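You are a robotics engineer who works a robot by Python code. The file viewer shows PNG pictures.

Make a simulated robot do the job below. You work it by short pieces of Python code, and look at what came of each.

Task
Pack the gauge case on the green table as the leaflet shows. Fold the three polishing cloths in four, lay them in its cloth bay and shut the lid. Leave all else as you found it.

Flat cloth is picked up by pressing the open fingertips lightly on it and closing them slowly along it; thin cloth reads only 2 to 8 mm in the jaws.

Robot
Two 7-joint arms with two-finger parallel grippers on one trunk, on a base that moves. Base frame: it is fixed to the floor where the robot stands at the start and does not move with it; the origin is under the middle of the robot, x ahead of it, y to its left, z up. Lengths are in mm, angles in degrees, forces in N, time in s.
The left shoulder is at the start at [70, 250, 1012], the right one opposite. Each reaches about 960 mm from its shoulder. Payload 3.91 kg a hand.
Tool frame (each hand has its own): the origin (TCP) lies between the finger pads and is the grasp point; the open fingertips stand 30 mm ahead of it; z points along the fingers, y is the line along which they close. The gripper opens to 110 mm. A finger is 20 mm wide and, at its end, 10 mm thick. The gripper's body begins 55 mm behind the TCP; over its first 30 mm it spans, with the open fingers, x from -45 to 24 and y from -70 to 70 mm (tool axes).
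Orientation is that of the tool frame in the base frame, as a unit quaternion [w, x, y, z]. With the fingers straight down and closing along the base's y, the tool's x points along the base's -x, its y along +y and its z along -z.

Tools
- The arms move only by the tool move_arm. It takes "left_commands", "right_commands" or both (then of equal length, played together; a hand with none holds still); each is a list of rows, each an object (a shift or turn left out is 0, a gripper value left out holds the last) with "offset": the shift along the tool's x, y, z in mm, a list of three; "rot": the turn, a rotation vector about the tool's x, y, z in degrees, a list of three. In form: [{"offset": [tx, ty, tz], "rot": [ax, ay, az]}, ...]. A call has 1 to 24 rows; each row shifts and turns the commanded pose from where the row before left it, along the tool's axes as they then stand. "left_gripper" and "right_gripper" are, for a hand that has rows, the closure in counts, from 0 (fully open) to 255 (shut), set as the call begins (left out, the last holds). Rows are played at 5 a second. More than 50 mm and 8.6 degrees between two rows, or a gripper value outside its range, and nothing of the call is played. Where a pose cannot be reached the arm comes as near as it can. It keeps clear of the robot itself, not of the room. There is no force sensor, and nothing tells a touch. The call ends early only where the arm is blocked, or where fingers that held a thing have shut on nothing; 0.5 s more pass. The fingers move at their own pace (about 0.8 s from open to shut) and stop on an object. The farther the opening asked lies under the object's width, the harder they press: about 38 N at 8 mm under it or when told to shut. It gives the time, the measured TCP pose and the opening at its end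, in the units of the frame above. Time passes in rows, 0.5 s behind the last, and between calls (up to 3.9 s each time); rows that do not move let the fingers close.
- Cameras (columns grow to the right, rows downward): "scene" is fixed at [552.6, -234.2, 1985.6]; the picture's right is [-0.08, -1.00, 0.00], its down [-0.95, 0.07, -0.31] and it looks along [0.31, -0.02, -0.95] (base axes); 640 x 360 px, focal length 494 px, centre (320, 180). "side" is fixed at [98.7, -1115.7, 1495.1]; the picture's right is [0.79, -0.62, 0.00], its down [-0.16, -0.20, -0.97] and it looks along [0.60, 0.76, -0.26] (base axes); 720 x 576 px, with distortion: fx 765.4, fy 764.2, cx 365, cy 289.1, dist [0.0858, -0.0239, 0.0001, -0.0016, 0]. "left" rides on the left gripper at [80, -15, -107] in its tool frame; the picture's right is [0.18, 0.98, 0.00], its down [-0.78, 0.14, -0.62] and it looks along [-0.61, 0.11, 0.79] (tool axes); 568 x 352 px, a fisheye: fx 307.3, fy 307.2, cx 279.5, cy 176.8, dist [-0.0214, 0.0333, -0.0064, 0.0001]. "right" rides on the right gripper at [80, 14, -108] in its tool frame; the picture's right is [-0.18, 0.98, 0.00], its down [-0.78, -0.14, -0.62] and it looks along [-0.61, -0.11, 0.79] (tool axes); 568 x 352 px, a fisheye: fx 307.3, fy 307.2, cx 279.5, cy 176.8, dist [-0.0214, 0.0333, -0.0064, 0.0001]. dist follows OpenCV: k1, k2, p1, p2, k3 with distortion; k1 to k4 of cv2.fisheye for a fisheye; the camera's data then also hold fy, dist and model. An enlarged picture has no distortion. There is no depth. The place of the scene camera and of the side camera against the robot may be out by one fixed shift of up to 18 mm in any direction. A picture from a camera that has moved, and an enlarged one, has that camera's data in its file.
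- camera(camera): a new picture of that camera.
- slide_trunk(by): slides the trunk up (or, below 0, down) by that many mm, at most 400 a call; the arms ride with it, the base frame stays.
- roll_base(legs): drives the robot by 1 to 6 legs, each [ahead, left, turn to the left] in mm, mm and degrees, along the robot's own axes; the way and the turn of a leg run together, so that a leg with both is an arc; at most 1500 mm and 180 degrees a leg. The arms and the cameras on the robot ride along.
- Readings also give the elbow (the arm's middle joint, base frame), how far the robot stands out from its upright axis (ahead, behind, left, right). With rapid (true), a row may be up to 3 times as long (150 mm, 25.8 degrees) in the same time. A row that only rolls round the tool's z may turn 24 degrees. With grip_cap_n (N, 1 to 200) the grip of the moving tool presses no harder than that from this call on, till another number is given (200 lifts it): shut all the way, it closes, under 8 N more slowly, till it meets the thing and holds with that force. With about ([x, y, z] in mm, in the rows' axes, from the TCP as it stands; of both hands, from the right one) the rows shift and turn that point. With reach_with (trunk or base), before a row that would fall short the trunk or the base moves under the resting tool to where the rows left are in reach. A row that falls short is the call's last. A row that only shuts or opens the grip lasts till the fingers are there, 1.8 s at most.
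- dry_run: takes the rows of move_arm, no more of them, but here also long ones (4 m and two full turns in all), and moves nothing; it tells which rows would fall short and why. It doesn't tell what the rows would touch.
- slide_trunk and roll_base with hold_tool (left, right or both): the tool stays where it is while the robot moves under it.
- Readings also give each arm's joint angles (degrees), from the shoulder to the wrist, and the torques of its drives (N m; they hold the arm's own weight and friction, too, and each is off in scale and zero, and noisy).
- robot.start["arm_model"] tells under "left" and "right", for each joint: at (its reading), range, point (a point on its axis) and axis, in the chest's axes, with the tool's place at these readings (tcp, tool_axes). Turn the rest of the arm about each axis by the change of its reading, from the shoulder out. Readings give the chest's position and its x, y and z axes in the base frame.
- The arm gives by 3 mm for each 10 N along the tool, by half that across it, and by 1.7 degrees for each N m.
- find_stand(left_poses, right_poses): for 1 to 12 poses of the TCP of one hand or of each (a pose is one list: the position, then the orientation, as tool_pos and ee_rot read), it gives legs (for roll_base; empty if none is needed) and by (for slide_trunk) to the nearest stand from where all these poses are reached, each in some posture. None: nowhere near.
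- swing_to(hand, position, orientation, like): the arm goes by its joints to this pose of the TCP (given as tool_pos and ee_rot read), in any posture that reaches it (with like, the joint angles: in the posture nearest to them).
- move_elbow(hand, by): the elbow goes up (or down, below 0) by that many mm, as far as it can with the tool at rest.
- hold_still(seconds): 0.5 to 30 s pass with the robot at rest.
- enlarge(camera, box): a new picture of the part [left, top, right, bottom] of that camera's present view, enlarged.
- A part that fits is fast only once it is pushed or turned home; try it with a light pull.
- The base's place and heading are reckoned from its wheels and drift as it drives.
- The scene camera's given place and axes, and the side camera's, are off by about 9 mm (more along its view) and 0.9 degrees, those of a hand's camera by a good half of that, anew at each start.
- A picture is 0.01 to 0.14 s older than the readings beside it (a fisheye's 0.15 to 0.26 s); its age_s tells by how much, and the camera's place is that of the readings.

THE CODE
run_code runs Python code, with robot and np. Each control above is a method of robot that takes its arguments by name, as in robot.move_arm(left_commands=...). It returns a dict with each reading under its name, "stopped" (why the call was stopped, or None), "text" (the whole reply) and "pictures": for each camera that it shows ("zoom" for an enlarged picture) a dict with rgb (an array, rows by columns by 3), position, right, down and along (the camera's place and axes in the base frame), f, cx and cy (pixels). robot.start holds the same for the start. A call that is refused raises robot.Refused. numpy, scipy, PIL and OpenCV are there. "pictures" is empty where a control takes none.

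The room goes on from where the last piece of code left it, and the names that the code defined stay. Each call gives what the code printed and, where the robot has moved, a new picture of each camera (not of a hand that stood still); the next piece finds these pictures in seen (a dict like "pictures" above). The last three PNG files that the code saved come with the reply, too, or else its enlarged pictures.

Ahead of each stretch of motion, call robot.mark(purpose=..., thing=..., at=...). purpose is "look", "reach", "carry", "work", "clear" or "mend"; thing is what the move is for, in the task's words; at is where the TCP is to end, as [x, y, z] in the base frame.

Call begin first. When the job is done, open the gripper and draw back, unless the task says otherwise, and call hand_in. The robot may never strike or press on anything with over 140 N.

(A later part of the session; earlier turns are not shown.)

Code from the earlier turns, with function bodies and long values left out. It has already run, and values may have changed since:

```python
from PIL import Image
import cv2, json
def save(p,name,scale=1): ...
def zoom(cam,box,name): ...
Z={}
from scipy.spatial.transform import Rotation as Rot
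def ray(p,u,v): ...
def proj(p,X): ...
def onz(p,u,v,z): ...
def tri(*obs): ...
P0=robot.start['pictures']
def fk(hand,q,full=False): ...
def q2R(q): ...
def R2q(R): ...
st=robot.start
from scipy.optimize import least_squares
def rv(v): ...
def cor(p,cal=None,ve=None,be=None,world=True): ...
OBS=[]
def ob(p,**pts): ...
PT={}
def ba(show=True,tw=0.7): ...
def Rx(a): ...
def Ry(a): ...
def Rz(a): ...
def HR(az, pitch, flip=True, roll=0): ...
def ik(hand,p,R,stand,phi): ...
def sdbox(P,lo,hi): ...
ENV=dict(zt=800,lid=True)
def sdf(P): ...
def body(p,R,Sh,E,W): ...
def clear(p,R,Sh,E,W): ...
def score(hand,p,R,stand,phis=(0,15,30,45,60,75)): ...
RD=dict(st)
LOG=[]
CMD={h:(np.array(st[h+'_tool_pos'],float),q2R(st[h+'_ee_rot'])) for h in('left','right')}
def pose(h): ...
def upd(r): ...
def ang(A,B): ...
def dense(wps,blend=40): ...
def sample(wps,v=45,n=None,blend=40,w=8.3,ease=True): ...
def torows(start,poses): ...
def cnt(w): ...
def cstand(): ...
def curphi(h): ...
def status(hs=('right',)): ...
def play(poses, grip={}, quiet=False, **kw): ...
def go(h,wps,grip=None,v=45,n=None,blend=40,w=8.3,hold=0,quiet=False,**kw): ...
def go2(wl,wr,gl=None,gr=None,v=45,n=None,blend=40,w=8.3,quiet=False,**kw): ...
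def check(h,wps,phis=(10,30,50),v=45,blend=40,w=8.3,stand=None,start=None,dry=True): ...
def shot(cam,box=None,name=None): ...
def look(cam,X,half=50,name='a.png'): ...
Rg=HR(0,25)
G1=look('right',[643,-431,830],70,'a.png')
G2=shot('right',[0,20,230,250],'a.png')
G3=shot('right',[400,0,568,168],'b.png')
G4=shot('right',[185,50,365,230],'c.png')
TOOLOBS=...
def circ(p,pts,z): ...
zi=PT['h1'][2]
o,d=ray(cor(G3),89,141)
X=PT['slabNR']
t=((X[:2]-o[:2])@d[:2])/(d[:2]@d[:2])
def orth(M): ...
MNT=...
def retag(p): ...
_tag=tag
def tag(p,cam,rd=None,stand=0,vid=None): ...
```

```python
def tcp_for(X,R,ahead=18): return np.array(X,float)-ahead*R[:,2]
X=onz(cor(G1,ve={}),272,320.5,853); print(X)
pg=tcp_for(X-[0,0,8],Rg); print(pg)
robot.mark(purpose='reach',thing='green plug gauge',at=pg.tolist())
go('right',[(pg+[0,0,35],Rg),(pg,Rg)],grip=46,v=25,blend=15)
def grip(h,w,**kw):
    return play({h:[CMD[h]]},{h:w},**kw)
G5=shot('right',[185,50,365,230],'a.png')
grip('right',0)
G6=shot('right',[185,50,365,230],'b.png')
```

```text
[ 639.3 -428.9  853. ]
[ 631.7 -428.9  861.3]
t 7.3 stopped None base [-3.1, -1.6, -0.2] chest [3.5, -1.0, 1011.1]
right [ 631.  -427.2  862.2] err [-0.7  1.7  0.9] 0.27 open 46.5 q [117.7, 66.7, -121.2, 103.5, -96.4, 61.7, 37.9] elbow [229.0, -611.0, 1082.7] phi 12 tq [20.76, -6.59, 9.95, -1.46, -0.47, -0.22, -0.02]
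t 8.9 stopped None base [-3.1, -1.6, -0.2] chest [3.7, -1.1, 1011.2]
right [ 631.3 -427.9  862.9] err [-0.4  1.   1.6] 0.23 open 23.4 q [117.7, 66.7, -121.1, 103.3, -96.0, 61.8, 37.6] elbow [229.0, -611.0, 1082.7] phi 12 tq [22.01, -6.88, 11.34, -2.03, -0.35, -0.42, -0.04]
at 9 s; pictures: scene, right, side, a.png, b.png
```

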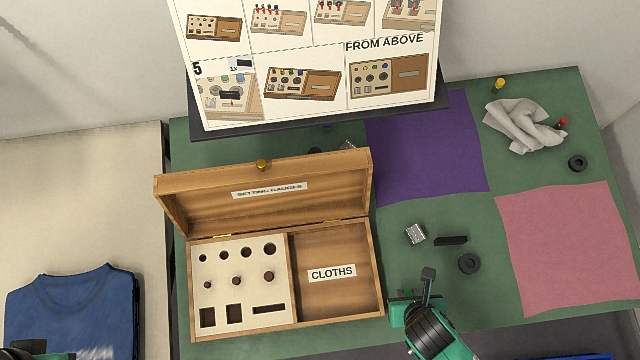

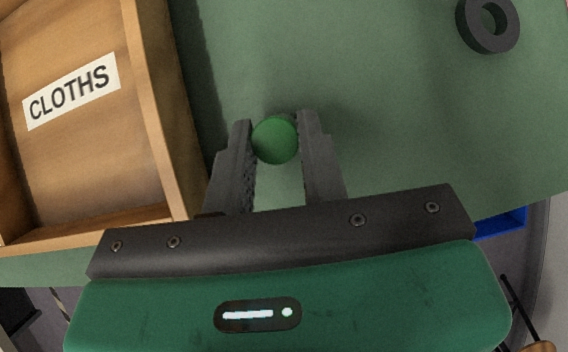

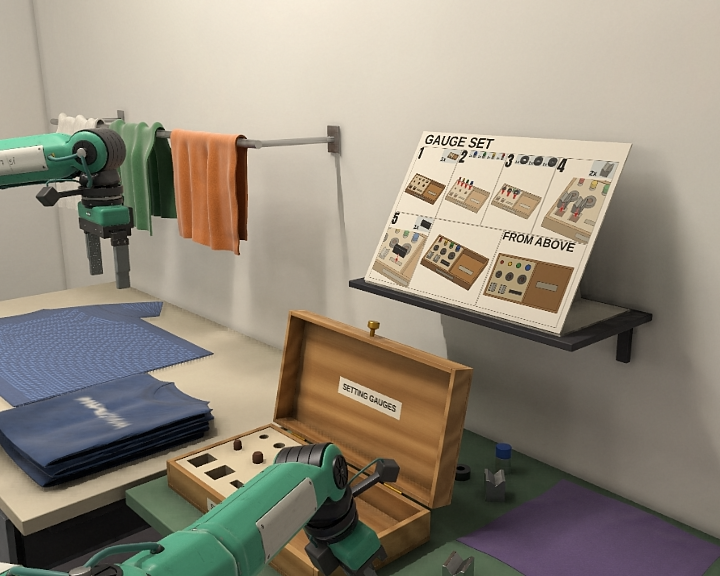

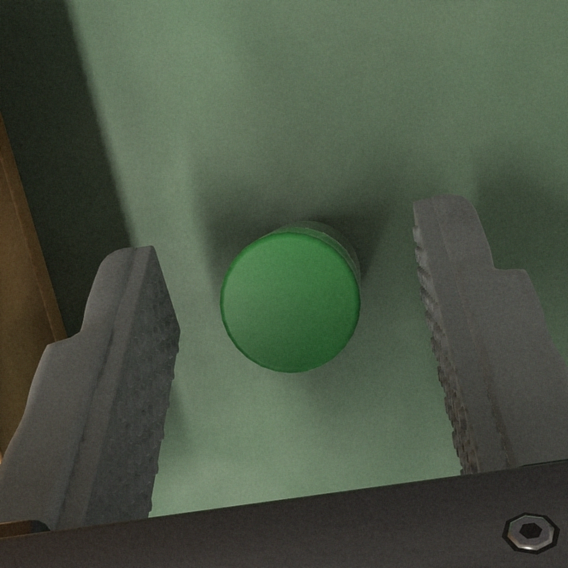

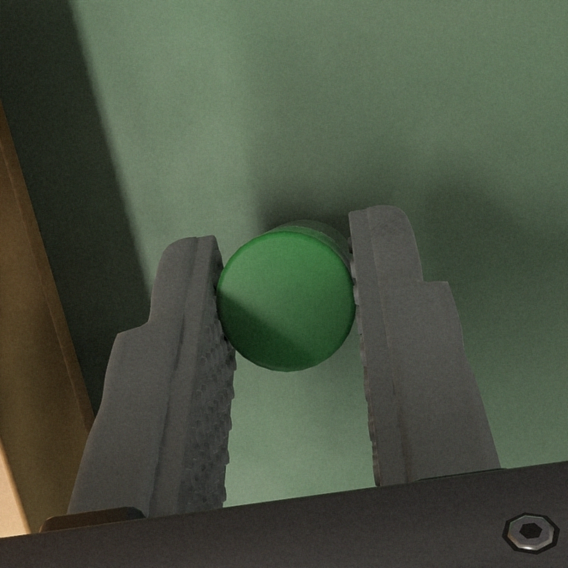

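```python
for z in (849,852,855): print(z,circ(cor(G1,ve={}),[(209,320),(335,320),(272,257),(272,383.5)],z),circ(cor(G5,ve={}),[(220.5,302),(360,302),(290.5,231.5),(290.5,372.5)],z))
print(G5['tp']-CMD['right'][0],G6['tp']-CMD['right'][0])
ph=tcp_for([759-28,-77,848+24+52-8],Rg)
wp=[(pg+[0,0,95],Rg),(ph+[-15,-60,20],Rg),(ph,Rg)]
check('right',wp,phis=(0,15,30),blend=30)
robot.mark(purpose='carry',thing='green plug gauge',at=tcp_for([759,-77,872],Rg).tolist())
go('right',wp,blend=30)
G7=shot('right',[150,0,410,260],'a.png')
G8=look('left',[745,-77,870],45,'b.png')
```

```text
849 (array([ 639.1, -428.5,  849. ]), np.float64(24.35), 0.13) (array([ 639.5, -428. ,  849. ]), np.float64(24.22), 0.05)
852 (array([ 639.2, -428.8,  852. ]), np.float64(24.03), 0.13) (array([ 639.8, -428.3,  852. ]), np.float64(23.74), 0.05)
855 (array([ 639.2, -429. ,  855. ]), np.float64(23.7), 0.13) (array([ 640.2, -428.6,  855. ]), np.float64(23.26), 0.05)
[-0.4  0.9  1.6] [-0.2 -0.2  2.1]
rows 12
 phi 0 clear (76, 'lid', 'cam', 11) joint (31, 'j6', 11) end q [  97.   23.  -87.   83. -106.   84.   61.]
 phi 15 clear (76, 'lid', 'cam', 11) joint (16, 'j3', 1) end q [ 108.   22. -103.   83.  -95.   74.   63.]
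 phi 30 clear (76, 'lid', 'cam', 11) joint (-6, 'j3', 1) end q [ 117.   18. -118.   83.  -84.   64.   62.]
 dry: every row is in reach
t 12.4 stopped None base [-3.1, -1.6, -0.2] chest [4.3, 0.2, 1011.9]
right [723.  -76.2 934. ] err [-0.4  0.8  1.7] 0.26 open 23.4 q [114.2, 20.4, -112.0, 83.4, -88.1, 67.6, 62.6] elbow [421.0, -371.9, 1162.1] phi 25 tq [30.68, 1.08, 9.88, -4.6, -0.63, -0.23, -0.07]
at 12 s; pictures: scene, right, side, a.png, b.png
```

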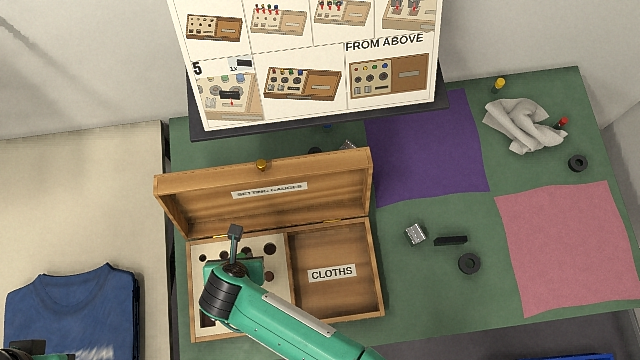

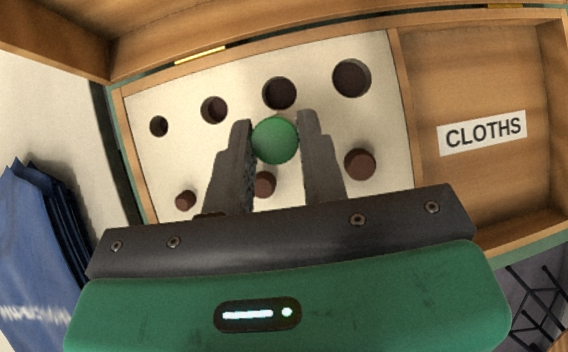

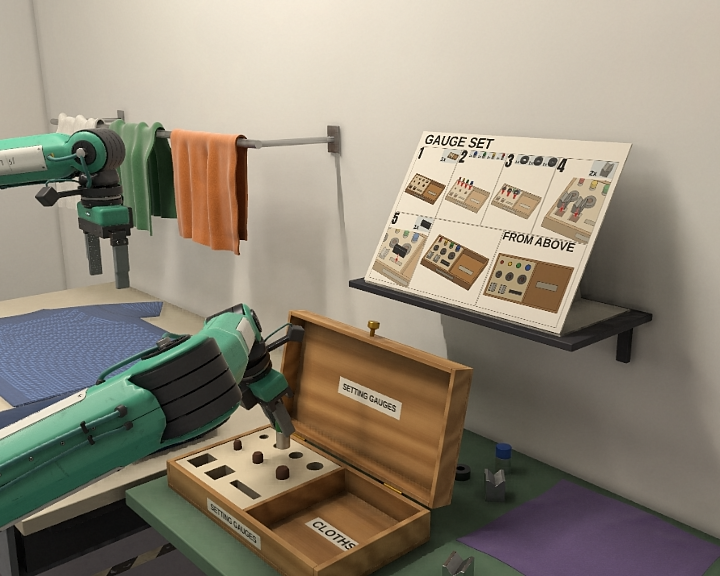

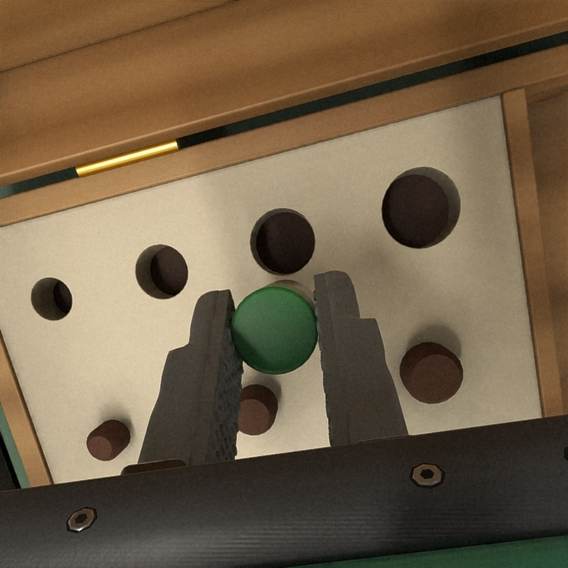

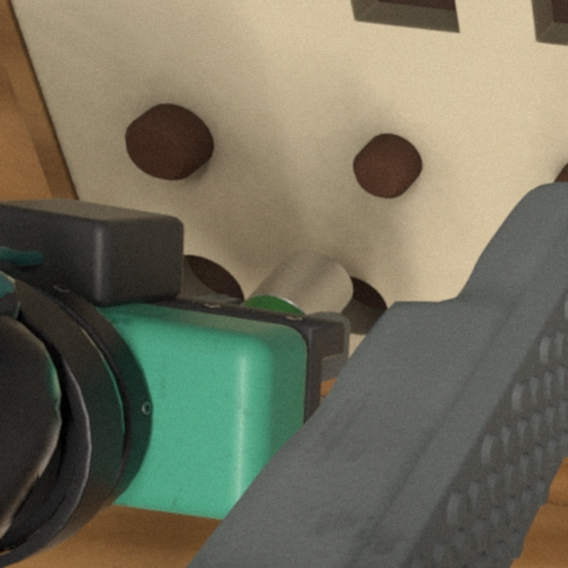

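```python
from scipy.ndimage import map_coordinates, gaussian_filter
def fitcirc(p,c,dia,win=1.5,arcs=((0,360),),it=2,n=90,draw=None,fixd=False):
    # horizontal circle near centre c (3D); p: corrected picture. returns centre, diameter, rms, inliers
    img=gaussian_filter(p['rgb'].astype(float),(0.8,0.8,0)); c=np.array(c,float); r=dia/2
    for k in range(it):
        E=[]
        for a in np.arange(0,360,360/n):
            if not any((a-a0)%360<=(a1-a0) for a0,a1 in arcs): continue
            t=np.linspace(-win,win,41); dv=np.array([np.cos(np.radians(a)),np.sin(np.radians(a)),0]); X=c+np.outer(r+t,dv); uv=proj(p,X)
            H,W=img.shape[:2]
            if uv.min()<2 or uv[:,0].max()>W-3 or uv[:,1].max()>H-3: continue
            s=np.stack([map_coordinates(img[...,j],[uv[:,1],uv[:,0]],order=1) for j in range(3)],1); g=np.linalg.norm(np.gradient(s,axis=0),axis=1); g=np.convolve(g,np.ones(3)/3,'same')
            i=int(np.argmax(g[2:-2]))+2; w=np.clip(g[max(i-5,0):i+6]-0.6*g[i],0,None); ti=(t[max(i-5,0):i+6]@w)/w.sum(); E.append((c+(r+ti)*dv)[:2])
        E=np.array(E)
        f=lambda x:np.linalg.norm(E-x[:2],axis=1)-(dia/2 if fixd else x[2])
        s=least_squares(f,[c[0],c[1],r],loss='cauchy',f_scale=0.15); c[:2]=s.x[:2]; r=dia/2 if fixd else s.x[2]; e=f(s.x); win=max(win*0.6,0.8)
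    if draw is not None:
        for X in E: u,v=proj(p,[X[0],X[1],c[2]])[0]; cv2.circle(draw,(int(round(u)),int(round(v))),1,(255,0,0),-1)
    return c,round(2*r,2),round(float(np.median(np.abs(e))),2),round(float((np.abs(e)<0.3).mean()),2)
HD=dict(h1=17.4,h2=21.4,h3=25.4,h4=29.4)
p=cor(G7,ve={}); im=p['rgb'].copy()
for n,uv in dict(h1=(51,299),h2=(161,271),h3=(283,241),h4=(421,207)).items():
    c=fitcirc(p,onz(p,*uv,848),HD[n],draw=im); print(n,c,PT[n]); OBS.append((G7,n,*proj(p,c[0])[0]))
ob(G7,p1=(101.5,445),p3=(433.5,379))
Image.fromarray(im).save('a.png')
G9=shot('right',[225,70,330,175],'b.png')
G10=look('side',[731,-77,880],40,'c.png')
ba(tw=0.4)
for n in ['h1','h2','h3','h4','p1','p2','p3']: print(n,PT[n])
```

```text
h1 (array([751.6,  20.5, 848. ]), np.float64(17.56), 0.03, 1.0) [753.2  20.5 847.7]
h2 (array([754.8, -27.7, 848. ]), np.float64(21.57), 0.04, 1.0) [756.4 -27.4 847.7]
h3 (array([758.1, -77.8, 848. ]), np.float64(25.54), 0.06, 1.0) [759.5 -77.3 847.7]
h4 (array([ 761.7, -132.1,  848. ]), np.float64(29.57), 0.04, 1.0) [ 762.9 -131.2  847.7]
scene [  2.29  -0.87 -27.23   0.27   0.1    0.31]
side [-7.68 -4.24 -3.64 -0.31  0.21 -0.03]
left [ 4.72 -2.74 -6.44  0.14  0.17  0.13]
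right [ 0.57  0.52 -6.51 -0.38 -0.43  0.17]
VE {'left0': array([-1.79, -1.15,  2.25, -0.05,  0.08, -0.05]), 'right0': array([-0.24,  1.67, -0.24,  0.12,  0.2 , -0.06]), 'r618_-430_936': array([ 1.23, -0.26, -0.75, -0.14,  0.14, -0.06]), 'r723_-76_934': array([ 0.96,  0.08, -0.07,  0.09,  0.12,  0.02])} BE {0: array([0., 0., 0.])}
('side', None, 'lidTLb', array([ 2.56, -0.26]))
('scene', None, 'purFL', array([-0.92,  2.15]))
('tool', 'right0', (10, -55, 30), array([-0.61, -0.17]))
('tool', 'right0', (-10, -55, 30), array([0.06, 0.21]))
('tool', 'right0', (10, 55, 30), array([-0.07, -0.48]))
('tool', 'right0', (-10, 55, 30), array([-0.04,  0.42]))
('tool', 'r618_-430_936', (10, -29.85, 30), array([ 0.09, -0.29]))
('tool', 'r618_-430_936', (10, 29.85, 30), array([-0.34, -0.09]))
('tool', 'r618_-430_936', (-10, -29.85, 30), array([0.68, 0.08]))
('tool', 'r618_-430_936', (-10, 29.85, 30), array([0.23, 0.56]))
h1 [752.4  20.1 848.4]
h2 [755.5 -27.7 848.4]
h3 [758.7 -77.6 848.4]
h4 [ 762.1 -131.6  848.4]
p1 [691.1   7.9 864.6]
p2 [695.4 -55.8 864.6]
p3 [ 700.  -127.4  864.9]
at 12 s; pictures: a.png, b.png, c.png
```

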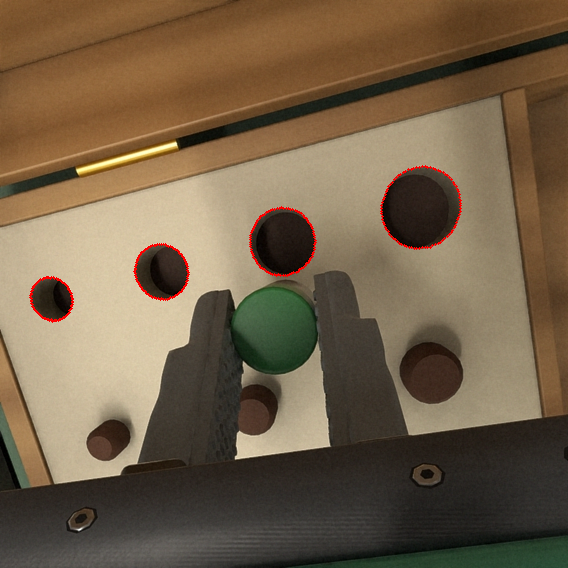

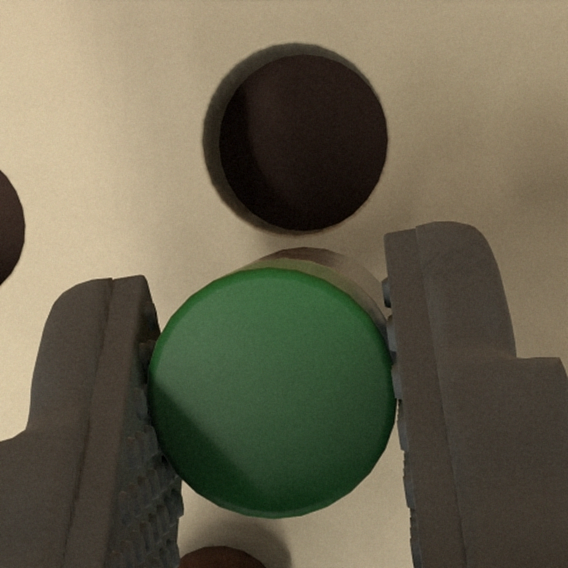

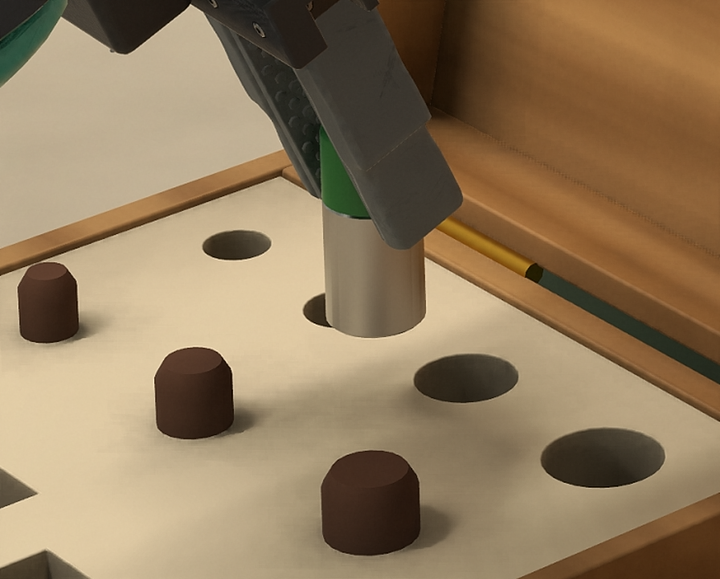

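```python
def fitcircz(p,uv,dia,z0,**kw):
    # known diameter -> height too
    z=z0
    for k in range(3):
        c,d,e,f=fitcirc(p,onz(p,*uv,z),dia,**kw); uv=proj(p,c)[0]; o=p['position']; z=o[2]+(z-o[2])*dia/d
    return onz(p,*uv,z),e,f
with np.printoptions(precision=2):
    p=cor(G9,ve={}); im=p['rgb'].copy()
    top=fitcircz(p,(272,392),24.0,924,draw=None); print('top',top)
    hole=fitcircz(p,(295,139),25.5,848); print('hole',hole)
    print('floor',fitcircz(p,(303,143),25.5,828,arcs=((20,160),),win=0.8), circ(p,[(219,143),(303,55),(303,230),(243,82),(245,205)],828))
    for z in (868,872,876):
        print('foot',fitcirc(p,[top[0][0],top[0][1],z],24,arcs=((-70,20),),fixd=True,win=1.0,draw=im if z==872 else None))
    print('tool',G9['tp'],'cmd',CMD['right'][0],'rot err',np.degrees(Rot.from_matrix(G9['tR']@CMD['right'][1].T).as_rotvec()))
    print('top in tool',G9['tR'].T@(top[0]-G9['tp']))
    # foot from the side camera
    ps=cor(G10); pw=cor(G9)
    tw=fitcircz(pw,(272,392),24.0,924)[0]; o,d=ray(ps,375.5,316); t=((tw[:2]-o[:2])@d[:2])/(d[:2]@d[:2]); print('foot by side',o+t*d,'top',tw)
    print('side h3',onz(ps,466,378,PT['h3'][2]),PT['h3'])
Image.fromarray(im).save('a.png')
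```

```text
top (array([732.15, -76.61, 922.82]), 0.03, 0.81)
hole (array([757.93, -77.98, 848.7 ]), 0.04, 0.99)
floor (array([758.08, -77.98, 828.1 ]), 0.02, 1.0) (array([758.08, -77.95, 828.  ]), np.float64(25.31), 0.05)
foot (array([732.18, -76.55, 868.  ]), 24.0, 0.04, 0.96)
foot (array([732.27, -76.78, 872.  ]), 24.0, 0.04, 0.96)
foot (array([732.36, -77.04, 876.  ]), 24.0, 0.04, 0.91)
tool [723.45 -77.16 934.66] cmd [723.39 -77.   932.31] rot err [-0.03  0.07  0.2 ]
top in tool [ 2.9  -0.53 14.41]
foot by side [733.71 -76.9  872.71] top [733.09 -76.51 922.76]
side h3 [758.7  -77.52 848.38] [758.69 -77.61 848.38]
at 12 s; pictures: a.png
```

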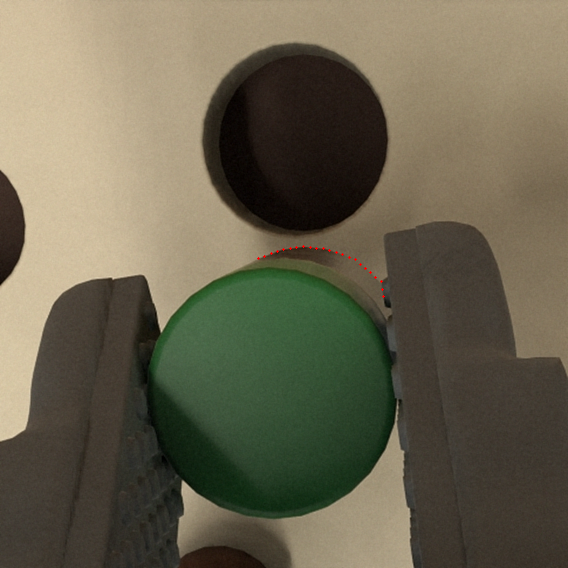

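```python
p0=CMD['right'][0].copy(); foot_t=G9['tR'].T@(np.array([732.27,-76.8,872.7])-G9['tp'])
p1=p0+[25.66,-1.18,-20.5]
go('right',[(p0+[20,-0.9,-8],Rg),(p1,Rg)],v=14,blend=8)
G11=shot('right',[130,0,430,300],'a.png'); G12=look('side',[758,-78,865],40,'b.png')
with np.printoptions(precision=2):
    print(G11['tp']-CMD['right'][0])
    p=cor(G11,ve={}); off=np.array([757.93,-77.98,848.7])-PT['h3']; ds=[]
    for n in('h1','h2','h4'):
        c=fitcirc(p,PT[n]+off,HD[n]+0.1); print(n,c,c[0]-PT[n]-off); ds.append(c[0]-PT[n]-off)
    print('foot',G11['tp']+G11['tR']@foot_t)
```

```text
t 13.6 stopped None base [-3.1, -1.6, -0.2] chest [4.4, 0.4, 1011.9]
right [748.  -76.7 913.5] err [-1.1  1.5  1.7] 0.26 open 23.4 q [111.3, 18.8, -112.3, 78.3, -88.8, 66.1, 59.9] elbow [430.9, -361.2, 1145.0] phi 25 tq [32.2, 1.75, 9.63, -4.12, -0.65, -0.36, -0.08]
[-0.88  0.24  2.07]
h1 (array([751.14,  22.01, 848.7 ]), np.float64(17.49), 0.03, 1.0) [-0.46  2.27  0.  ]
h2 (array([754.33, -26.12, 848.69]), np.float64(21.57), 0.05, 0.86) [-0.42  1.98  0.  ]
h4 (array([ 761.19, -130.64,  848.7 ]), np.float64(29.54), 0.04, 0.99) [-0.19  1.32  0.  ]
foot [756.95 -77.57 851.91]
at 14 s; pictures: scene, right, side, a.png, b.png
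```

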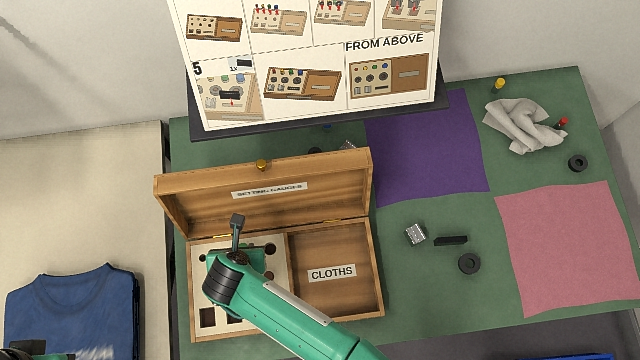

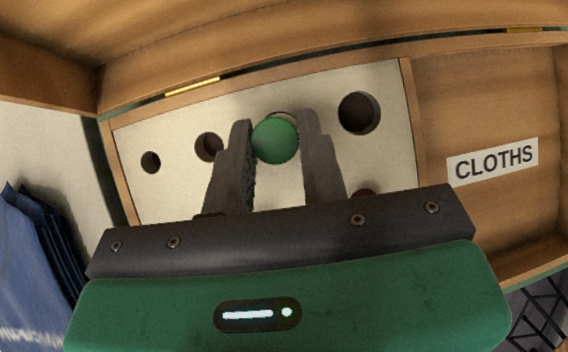

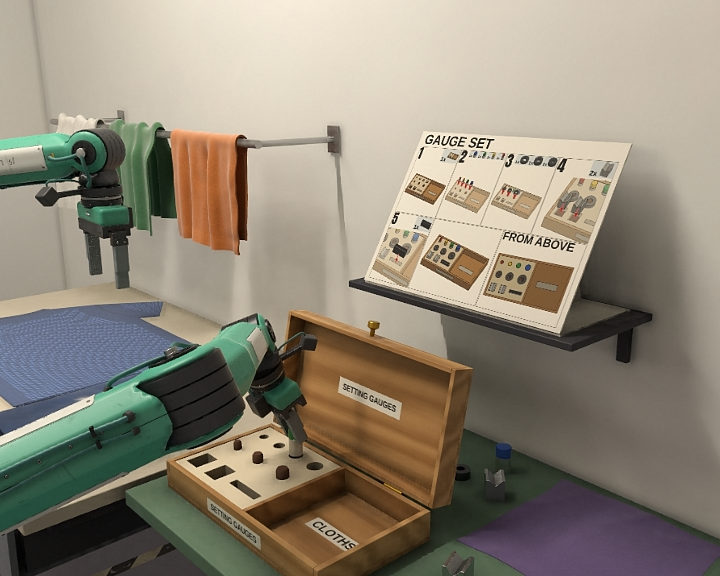

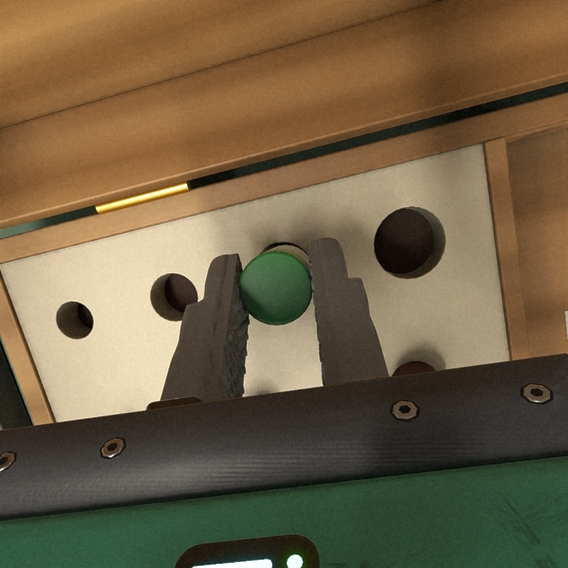

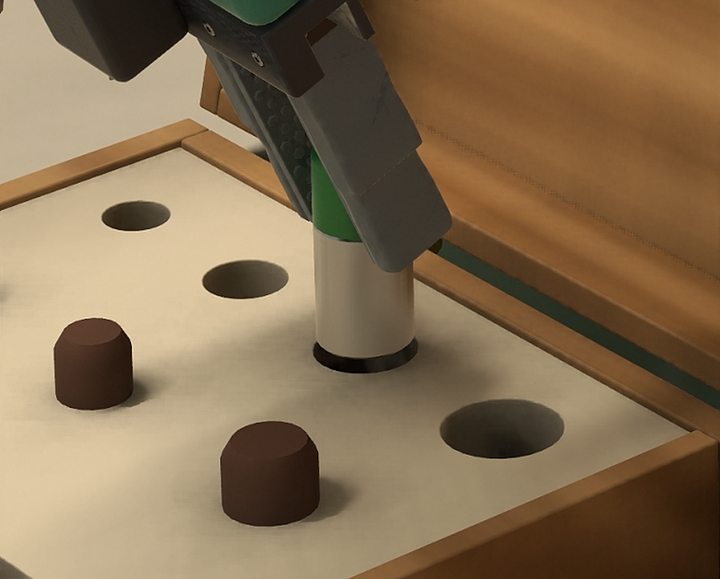

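```python
G13=shot('right',[235,85,325,175],'a.png')
def incam(p,X): return np.array([p['right'],p['down'],p['along']])@(np.array(X)-p['position'])
def fromcam(p,c): return p['position']+np.array([p['right'],p['down'],p['along']]).T@c
def regholes(p,names,guess,show=True):
    # shift (and yaw) of the case in this picture's frame, from the visible holes
    U=[];P=[]
    for n in names:
        c=fitcirc(p,PT[n]+guess,HD[n]+0.1,win=2.5,it=3); U.append(proj(p,c[0])[0]); P.append(PT[n])
        if show: print(n,c)
    P=np.array(P);U=np.array(U); m=P.mean(0)
    T=lambda x,X:(np.array(X)-m)@Rz(x[3]).T+m+x[:3]
    s=least_squares(lambda x:(proj(p,T(x,P))-U).ravel(),np.r_[guess,0.]); 
    if show: print('shift',s.x,'res',s.fun)
    return lambda X:T(s.x,X)
with np.printoptions(precision=2):
    p=cor(G11,ve={}); Tm=regholes(p,['h1','h2','h4'],off+[0,1.5,0]); footc=incam(cor(G9,ve={}),[732.27,-76.8,872.7]); f=fromcam(p,footc)
    print('hole',Tm(PT['h3']),'foot',f,'d',Tm(PT['h3'])-f)
    p=cor(G13,ve={}); im=p['rgb'].copy(); print(p['position']-cor(G11,ve={})['position'])
    for X,dd,col in((Tm(PT['h3']),25.5,(255,0,0)),(f,24,(0,255,255))):
        for a in range(0,360,6):
            u,v=proj(p,X+dd/2*np.array([np.cos(np.radians(a)),np.sin(np.radians(a)),0]))[0]; cv2.circle(im,(int(round(u)),int(round(v))),1,col,-1)
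    Image.fromarray(im).save('b.png')
```

```text
h1 (array([751.12,  22.06, 848.7 ]), np.float64(17.53), 0.05, 1.0)
h2 (array([754.32, -26.12, 848.69]), np.float64(21.56), 0.04, 0.87)
h4 (array([ 761.18, -130.64,  848.7 ]), np.float64(29.54), 0.04, 0.99)
shift [-1.01  1.19  1.66  0.08] res [ 0.03  0.04 -0.05 -0.06  0.01  0.02]
hole [757.73 -76.42 850.05] foot [756.95 -77.58 851.91] d [ 0.77  1.16 -1.86]
[0. 0. 0.]
at 14 s; pictures: a.png, b.png
```

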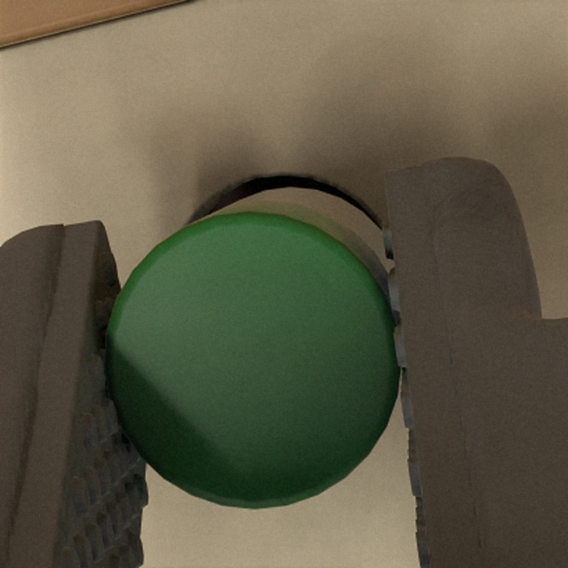

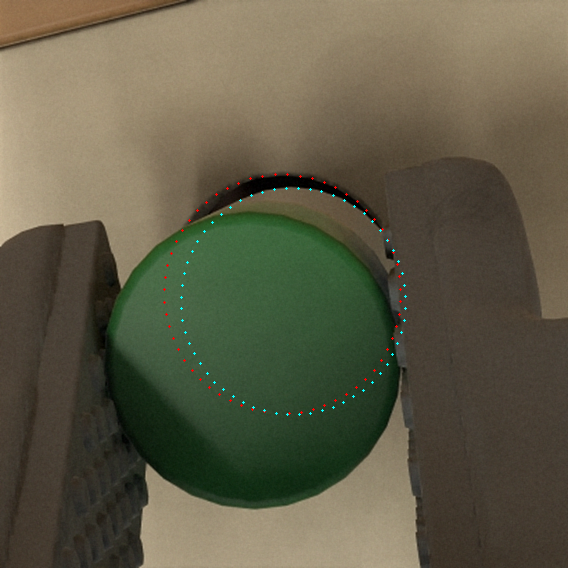

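```python
p1=CMD['right'][0].copy(); p2=p1+[0.7,1.15,0]
robot.mark(purpose='carry',thing='green plug gauge',at=(p2-[0,0,22]).tolist())
play({'right':[(p2-[0,0,z],Rg) for z in (0.3,1.5,4,8)]})
G14=shot('right',[130,0,430,300],'a.png'); G15=look('side',[758,-78,865],40,'b.png')
with np.printoptions(precision=2):
    p=cor(G14,ve={}); Tm=regholes(p,['h1','h2','h4'],off+[0,1,0]); f=fromcam(p,footc); print('d',Tm(PT['h3'])-f)
```

```text
t 14.8 stopped None base [-3.1, -1.6, -0.2] chest [4.4, 0.3, 1011.9]
right [748.7 -76.5 905. ] err [-1.1  0.5  1.2] 0.23 open 23.4 q [110.6, 18.6, -112.6, 78.3, -89.4, 65.5, 60.2] elbow [432.9, -359.9, 1141.0] phi 25 tq [31.97, 0.91, 9.77, -4.69, -0.58, -0.17, 0.0]
h1 (array([751.3 ,  20.48, 848.7 ]), np.float64(17.39), 0.03, 1.0)
h2 (array([754.47, -27.29, 848.69]), np.float64(21.35), 0.04, 0.87)
h4 (array([ 761.26, -130.9 ,  848.7 ]), np.float64(29.32), 0.04, 1.0)
shift [-1.04  0.6  -0.09  0.08] res [ 0.04  0.03 -0.06 -0.05  0.02  0.02]
d [-0.32  0.14  4.6 ]
at 15 s; pictures: scene, right, side, a.png, b.png
```

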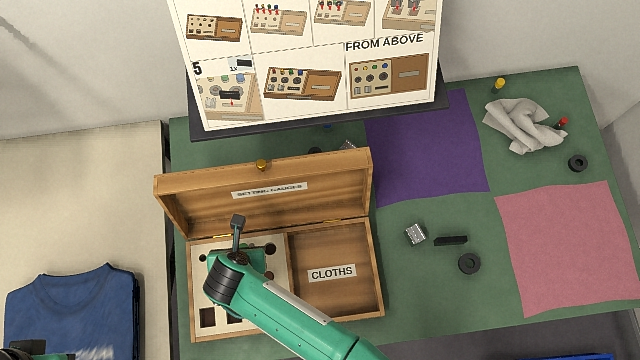

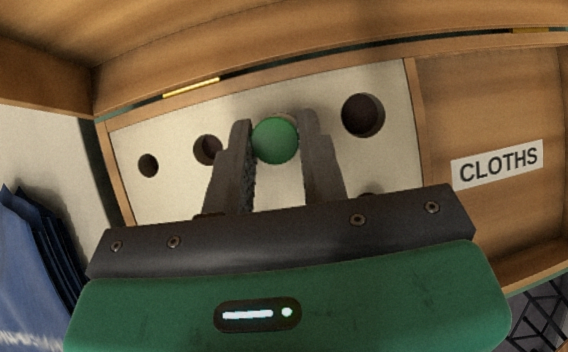

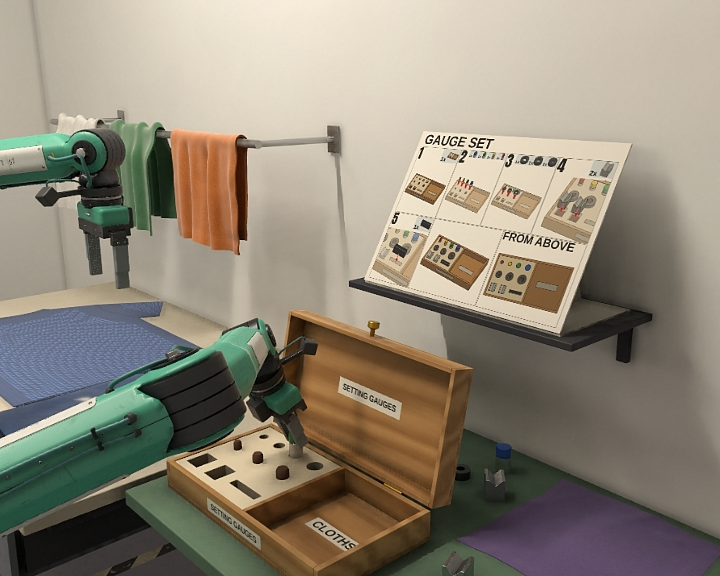

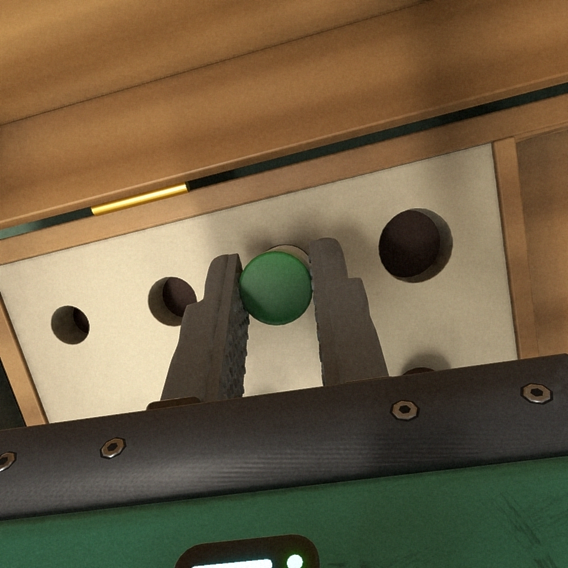

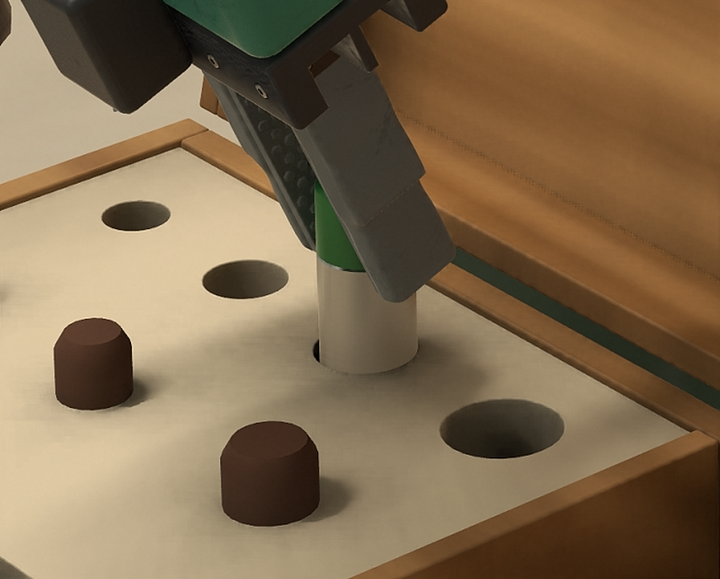

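```python
p2=CMD['right'][0].copy()
play({'right':[(p2+[-0.3,0.2,-z],Rg) for z in (5,11,14,15)]},quiet=True)
robot.mark(purpose='clear',thing='green plug gauge',at=(CMD['right'][0]+[-20,0,80]).tolist())
grip('right',40)
look('side',[758,-78,865],40,'a.png')
def jac(hand,q):
    tcp,Rt,pts,axs=fk(hand,q,True); return np.vstack([np.cross(axs,tcp-pts).T,axs.T*300]),tcp,Rt,pts
def simik(hand,q,poses,chest,Ac,W=np.ones(7),lam=3):
    q=np.array(q,float); out=[]
    for p,R in poses:
        pc=Ac@(p-chest); Rc=Ac@R
        for it in range(6):
            J,tcp,Rt,pts=jac(hand,q); e=np.r_[pc-tcp,Rot.from_matrix(Rc@Rt.T).as_rotvec()*300]
            if it<2: e=e*0.5
            Jw=J/W; q=q+np.degrees(Jw.T@np.linalg.solve(Jw@Jw.T+lam**2*np.eye(6),e)/W)
        out.append(q.copy())
    return np.array(out)
ch=np.array([4,0,1012.]); 
ps=sample([(np.array(st['right_tool_pos']),q2R(st['right_ee_rot'])),([560,-400,1080],HR(90,12)),([618,-431,935],Rg)])
print(simik('right',st['right_joint angles'],ps,ch,np.eye(3))[-1],LOG[0]['right_joint angles'])
ps=sample([(pg,Rg),(pg+[0,0,95],Rg),(ph+[-15,-60,20],Rg),(ph,Rg)],blend=30)
print(simik('right',LOG[2]['right_joint angles'],ps,ch,np.eye(3))[-1],LOG[3]['right_joint angles'])
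```

```text
t 16.7 stopped None base [-3.1, -1.6, -0.2] chest [4.2, 0.4, 1011.9]
right [748.9 -75.7 890.1] err [-0.6  1.1  1.3] 0.31 open 40.3 q [109.5, 18.5, -113.0, 78.5, -90.4, 64.5, 61.0] elbow [436.0, -360.1, 1133.0] phi 25 tq [31.31, 0.84, 9.15, -3.87, -0.42, -0.19, -0.06]
[ 155.1   33.5 -179.5  103.3  -46.    30.3   15.3] [128.3, 67.1, -123.2, 103.8, -89.7, 68.2, 35.1]
[ 113.7   20.2 -112.6   82.7  -88.1   67.1   62.4] [114.2, 20.4, -112.0, 83.4, -88.1, 67.6, 62.6]
at 17 s; pictures: scene, right, side, a.png
```

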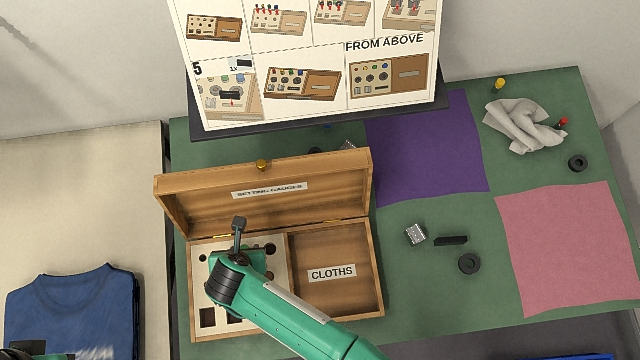

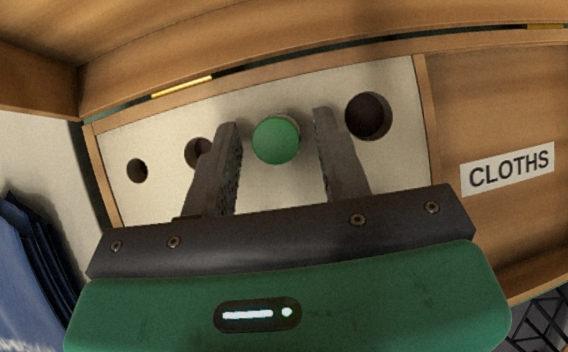

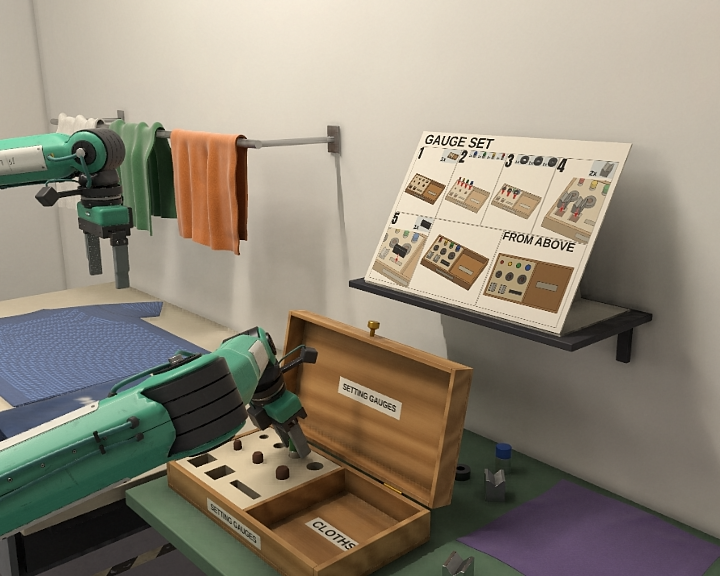

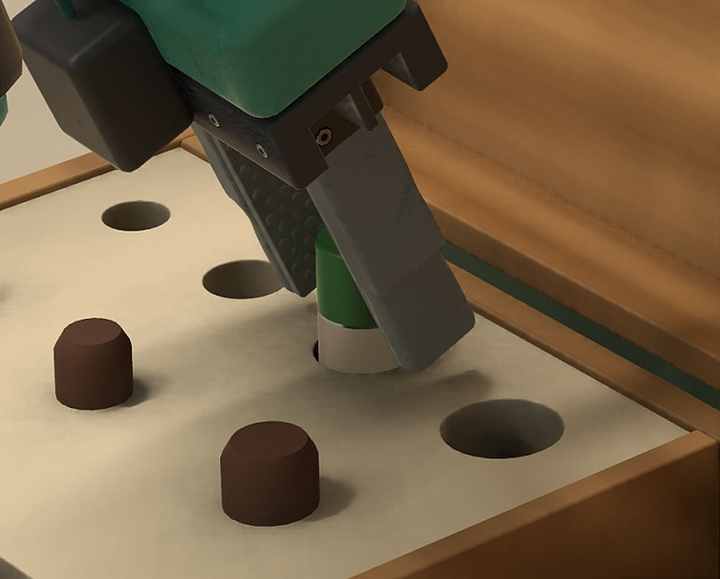

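```python
ZT=799; ENV['zt']=799
C={k:cor(p) for k,p in Z.items()}
PARTS={}
for n,(k,u,v,z) in dict(ringL=('s1',386,190,815),yellow=('s2',253,59,849),red=('s2',431,166,849),ringM=('s2',471,283,815),ringS=('d1',178,183,815),blue=('d1',338,99,849),V2=('d1',305,207,841)).items(): PARTS[n]=onz(C[k],u,v,z); print(n,PARTS[n])
print('blue',tri((C['s4'],263,106),(C['d1'],338,99)),'ringS',PT.get('ringS'),tri((C['s4'],209,236),(C['d1'],178,183)),'V2a',PT['V2a'])
print('V2 corners',[onz(C['d1'],u,v,PT['V2a'][2]) for u,v in[(267,183),(336,186),(343,229),(272,226)]])
print({n:PT[n] for n in['cFL','cFR','lidTRb','lidTRf','lidBRf','shelfFR','knob']})
print('wall',onz(C['d1'],190,33,ZT),onz(C['d1'],719,258,ZT),onz(C['s2'],467,16,ZT),onz(C['s2'],110,61,ZT))
TO=np.array([PT['cFL'][0],PT['cFL'][1],0]); TH=3.6; TR=Rz(TH)
print('in table frame',{n:(PT[n]-TO)@TR for n in['lidTRb','lidTRf','lidBRf','shelfFR','knob']},(onz(C['s2'],110,61,ZT)-TO)@TR)
T=dict(yellow=([1136,-730,857],[-20,0],[35]),red=([1020,-867,857],[-30,-10],[25]),ringM=([925,-896,828],[-30,0],[0,15]),ringL=([700,-588,828],[-30,0,30],[0,15]),
 blue=([1062,-298,857],[45,60,80],[35]),ringS=([1000,-262,830],[75,90,105],[25,35]),V2=([993,-345,850],[58],[25,35]),slab=([757,-548,845],[0],[0,15]),
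 h1=([748,15,890],[20,40,60],[25]),h2=([750,-33,890],[20,40,60],[35]),p1=([692,0,880],[30,60,90],[25,35]),pk=([622,8,885],[3.5,93.5],[0,25]),pk2=([620,-48,885],[3.5],[25,35]))
out=[]
for bx in(220,260,300):
  for by in(-250,-300,-350):
    for th in(0,10,20,30):
      for zc in(1060,1110,1160):
        stand=(bx,by,th,zc); d={}
        for n,(p,azs,pts) in T.items(): d[n]=max(score('right',p,HR(a,t),stand,(5,20,35,50))[0] for a in azs for t in pts)
        out.append((min(v for k,v in d.items() if k!='yellow' or v<15),stand,d))
out.sort(key=lambda x:-x[0])
for o in out[:10]: print(o)
```

```text
ringL [ 701.9 -587.1  815. ]
yellow [1144.5 -727.8  849. ]
red [1027.3 -865.   849. ]
ringM [ 927.2 -894.   815. ]
ringS [ 998.4 -248.6  815. ]
blue [1073.  -281.4  849. ]
V2 [ 993.  -333.7  841. ]
blue (array([1062. , -286.3,  853.1]), [3.6, 3.6]) ringS None (array([ 999.1, -249.6,  815.6]), [1.2, 1.2]) V2a [1018.5 -329.6  841.4]
V2 corners [array([ 995.4, -308. ,  841.4]), array([1018.3, -329.6,  841.4]), array([ 991.1, -358.1,  841.4]), array([ 968.1, -336.6,  841.4])]
{'cFL': array([573.5,  44.1, 850.7]), 'cFR': array([ 599.4, -374.1,  850.7]), 'lidTRb': array([ 908.7, -353.4, 1060.2]), 'lidTRf': array([ 868. , -354.6, 1067.7]), 'lidBRf': array([ 822.1, -361. ,  854.5]), 'shelfFR': array([ 950.4, -499.8, 1131.2]), 'knob': array([ 880. , -144.5, 1086.6])}
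wall [1144.9 -112.8  799. ] [1167.7 -435.6  799. ] [1201.8 -963.2  799. ] [1179.  -614.3  799. ]
in table frame {'lidTRb': array([ 309.5, -417.8, 1060.2]), 'lidTRf': array([ 268.9, -416.5, 1067.7]), 'lidBRf': array([ 222.6, -420. ,  854.5]), 'shelfFR': array([ 342. , -566.5, 1131.2]), 'knob': array([ 294. , -207.5, 1086.6])} [ 563.  -695.1  799. ]
(22, (220, -250, 10, 1060), {'yellow': 18, 'red': 108, 'ringM': 89, 'ringL': 71, 'blue': 37, 'ringS': 25, 'V2': 22, 'slab': 103, 'h1': 35, 'h2': 60, 'p1': 79, 'pk': 84, 'pk2': 75})
(22, (220, -250, 10, 1110), {'yellow': 18, 'red': 108, 'ringM': 89, 'ringL': 77, 'blue': 35, 'ringS': 23, 'V2': 22, 'slab': 106, 'h1': 35, 'h2': 60, 'p1': 79, 'pk': 84, 'pk2': 80})
(22, (220, -250, 20, 1160), {'yellow': 18, 'red': 108, 'ringM': 89, 'ringL': 34, 'blue': 27, 'ringS': 29, 'V2': 22, 'slab': 92, 'h1': 35, 'h2': 60, 'p1': 79, 'pk': 94, 'pk2': 84})
(22, (220, -300, 10, 1060), {'yellow': 18, 'red': 108, 'ringM': 89, 'ringL': 64, 'blue': 39, 'ringS': 28, 'V2': 22, 'slab': 100, 'h1': 35, 'h2': 60, 'p1': 72, 'pk': 83, 'pk2': 56})
(22, (220, -300, 10, 1110), {'yellow': 18, 'red': 108, 'ringM': 89, 'ringL': 70, 'blue': 35, 'ringS': 25, 'V2': 22, 'slab': 104, 'h1': 35, 'h2': 60, 'p1': 72, 'pk': 82, 'pk2': 54})
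(22, (220, -300, 20, 1110), {'yellow': 18, 'red': 108, 'ringM': 89, 'ringL': 37, 'blue': 32, 'ringS': 35, 'V2': 22, 'slab': 78, 'h1': 35, 'h2': 60, 'p1': 79, 'pk': 84, 'pk2': 84})
(22, (220, -300, 20, 1160), {'yellow': 18, 'red': 108, 'ringM': 89, 'ringL': 58, 'blue': 25, 'ringS': 33, 'V2': 22, 'slab': 87, 'h1': 35, 'h2': 60, 'p1': 79, 'pk': 84, 'pk2': 81})
(22, (220, -350, 10, 1060), {'yellow': 18, 'red': 108, 'ringM': 89, 'ringL': 61, 'blue': 40, 'ringS': 29, 'V2': 22, 'slab': 101, 'h1': 35, 'h2': 56, 'p1': 68, 'pk': 55, 'pk2': 30})
(22, (220, -350, 10, 1110), {'yellow': 18, 'red': 108, 'ringM': 89, 'ringL': 67, 'blue': 35, 'ringS': 26, 'V2': 22, 'slab': 105, 'h1': 35, 'h2': 55, 'p1': 67, 'pk': 54, 'pk2': 28})
(22, (220, -350, 20, 1060), {'yellow': 18, 'red': 108, 'ringM': 89, 'ringL': 36, 'blue': 38, 'ringS': 40, 'V2': 22, 'slab': 72, 'h1': 35, 'h2': 60, 'p1': 77, 'pk': 84, 'pk2': 67})
at 17 s; pictures: none, as the robot has not moved
```

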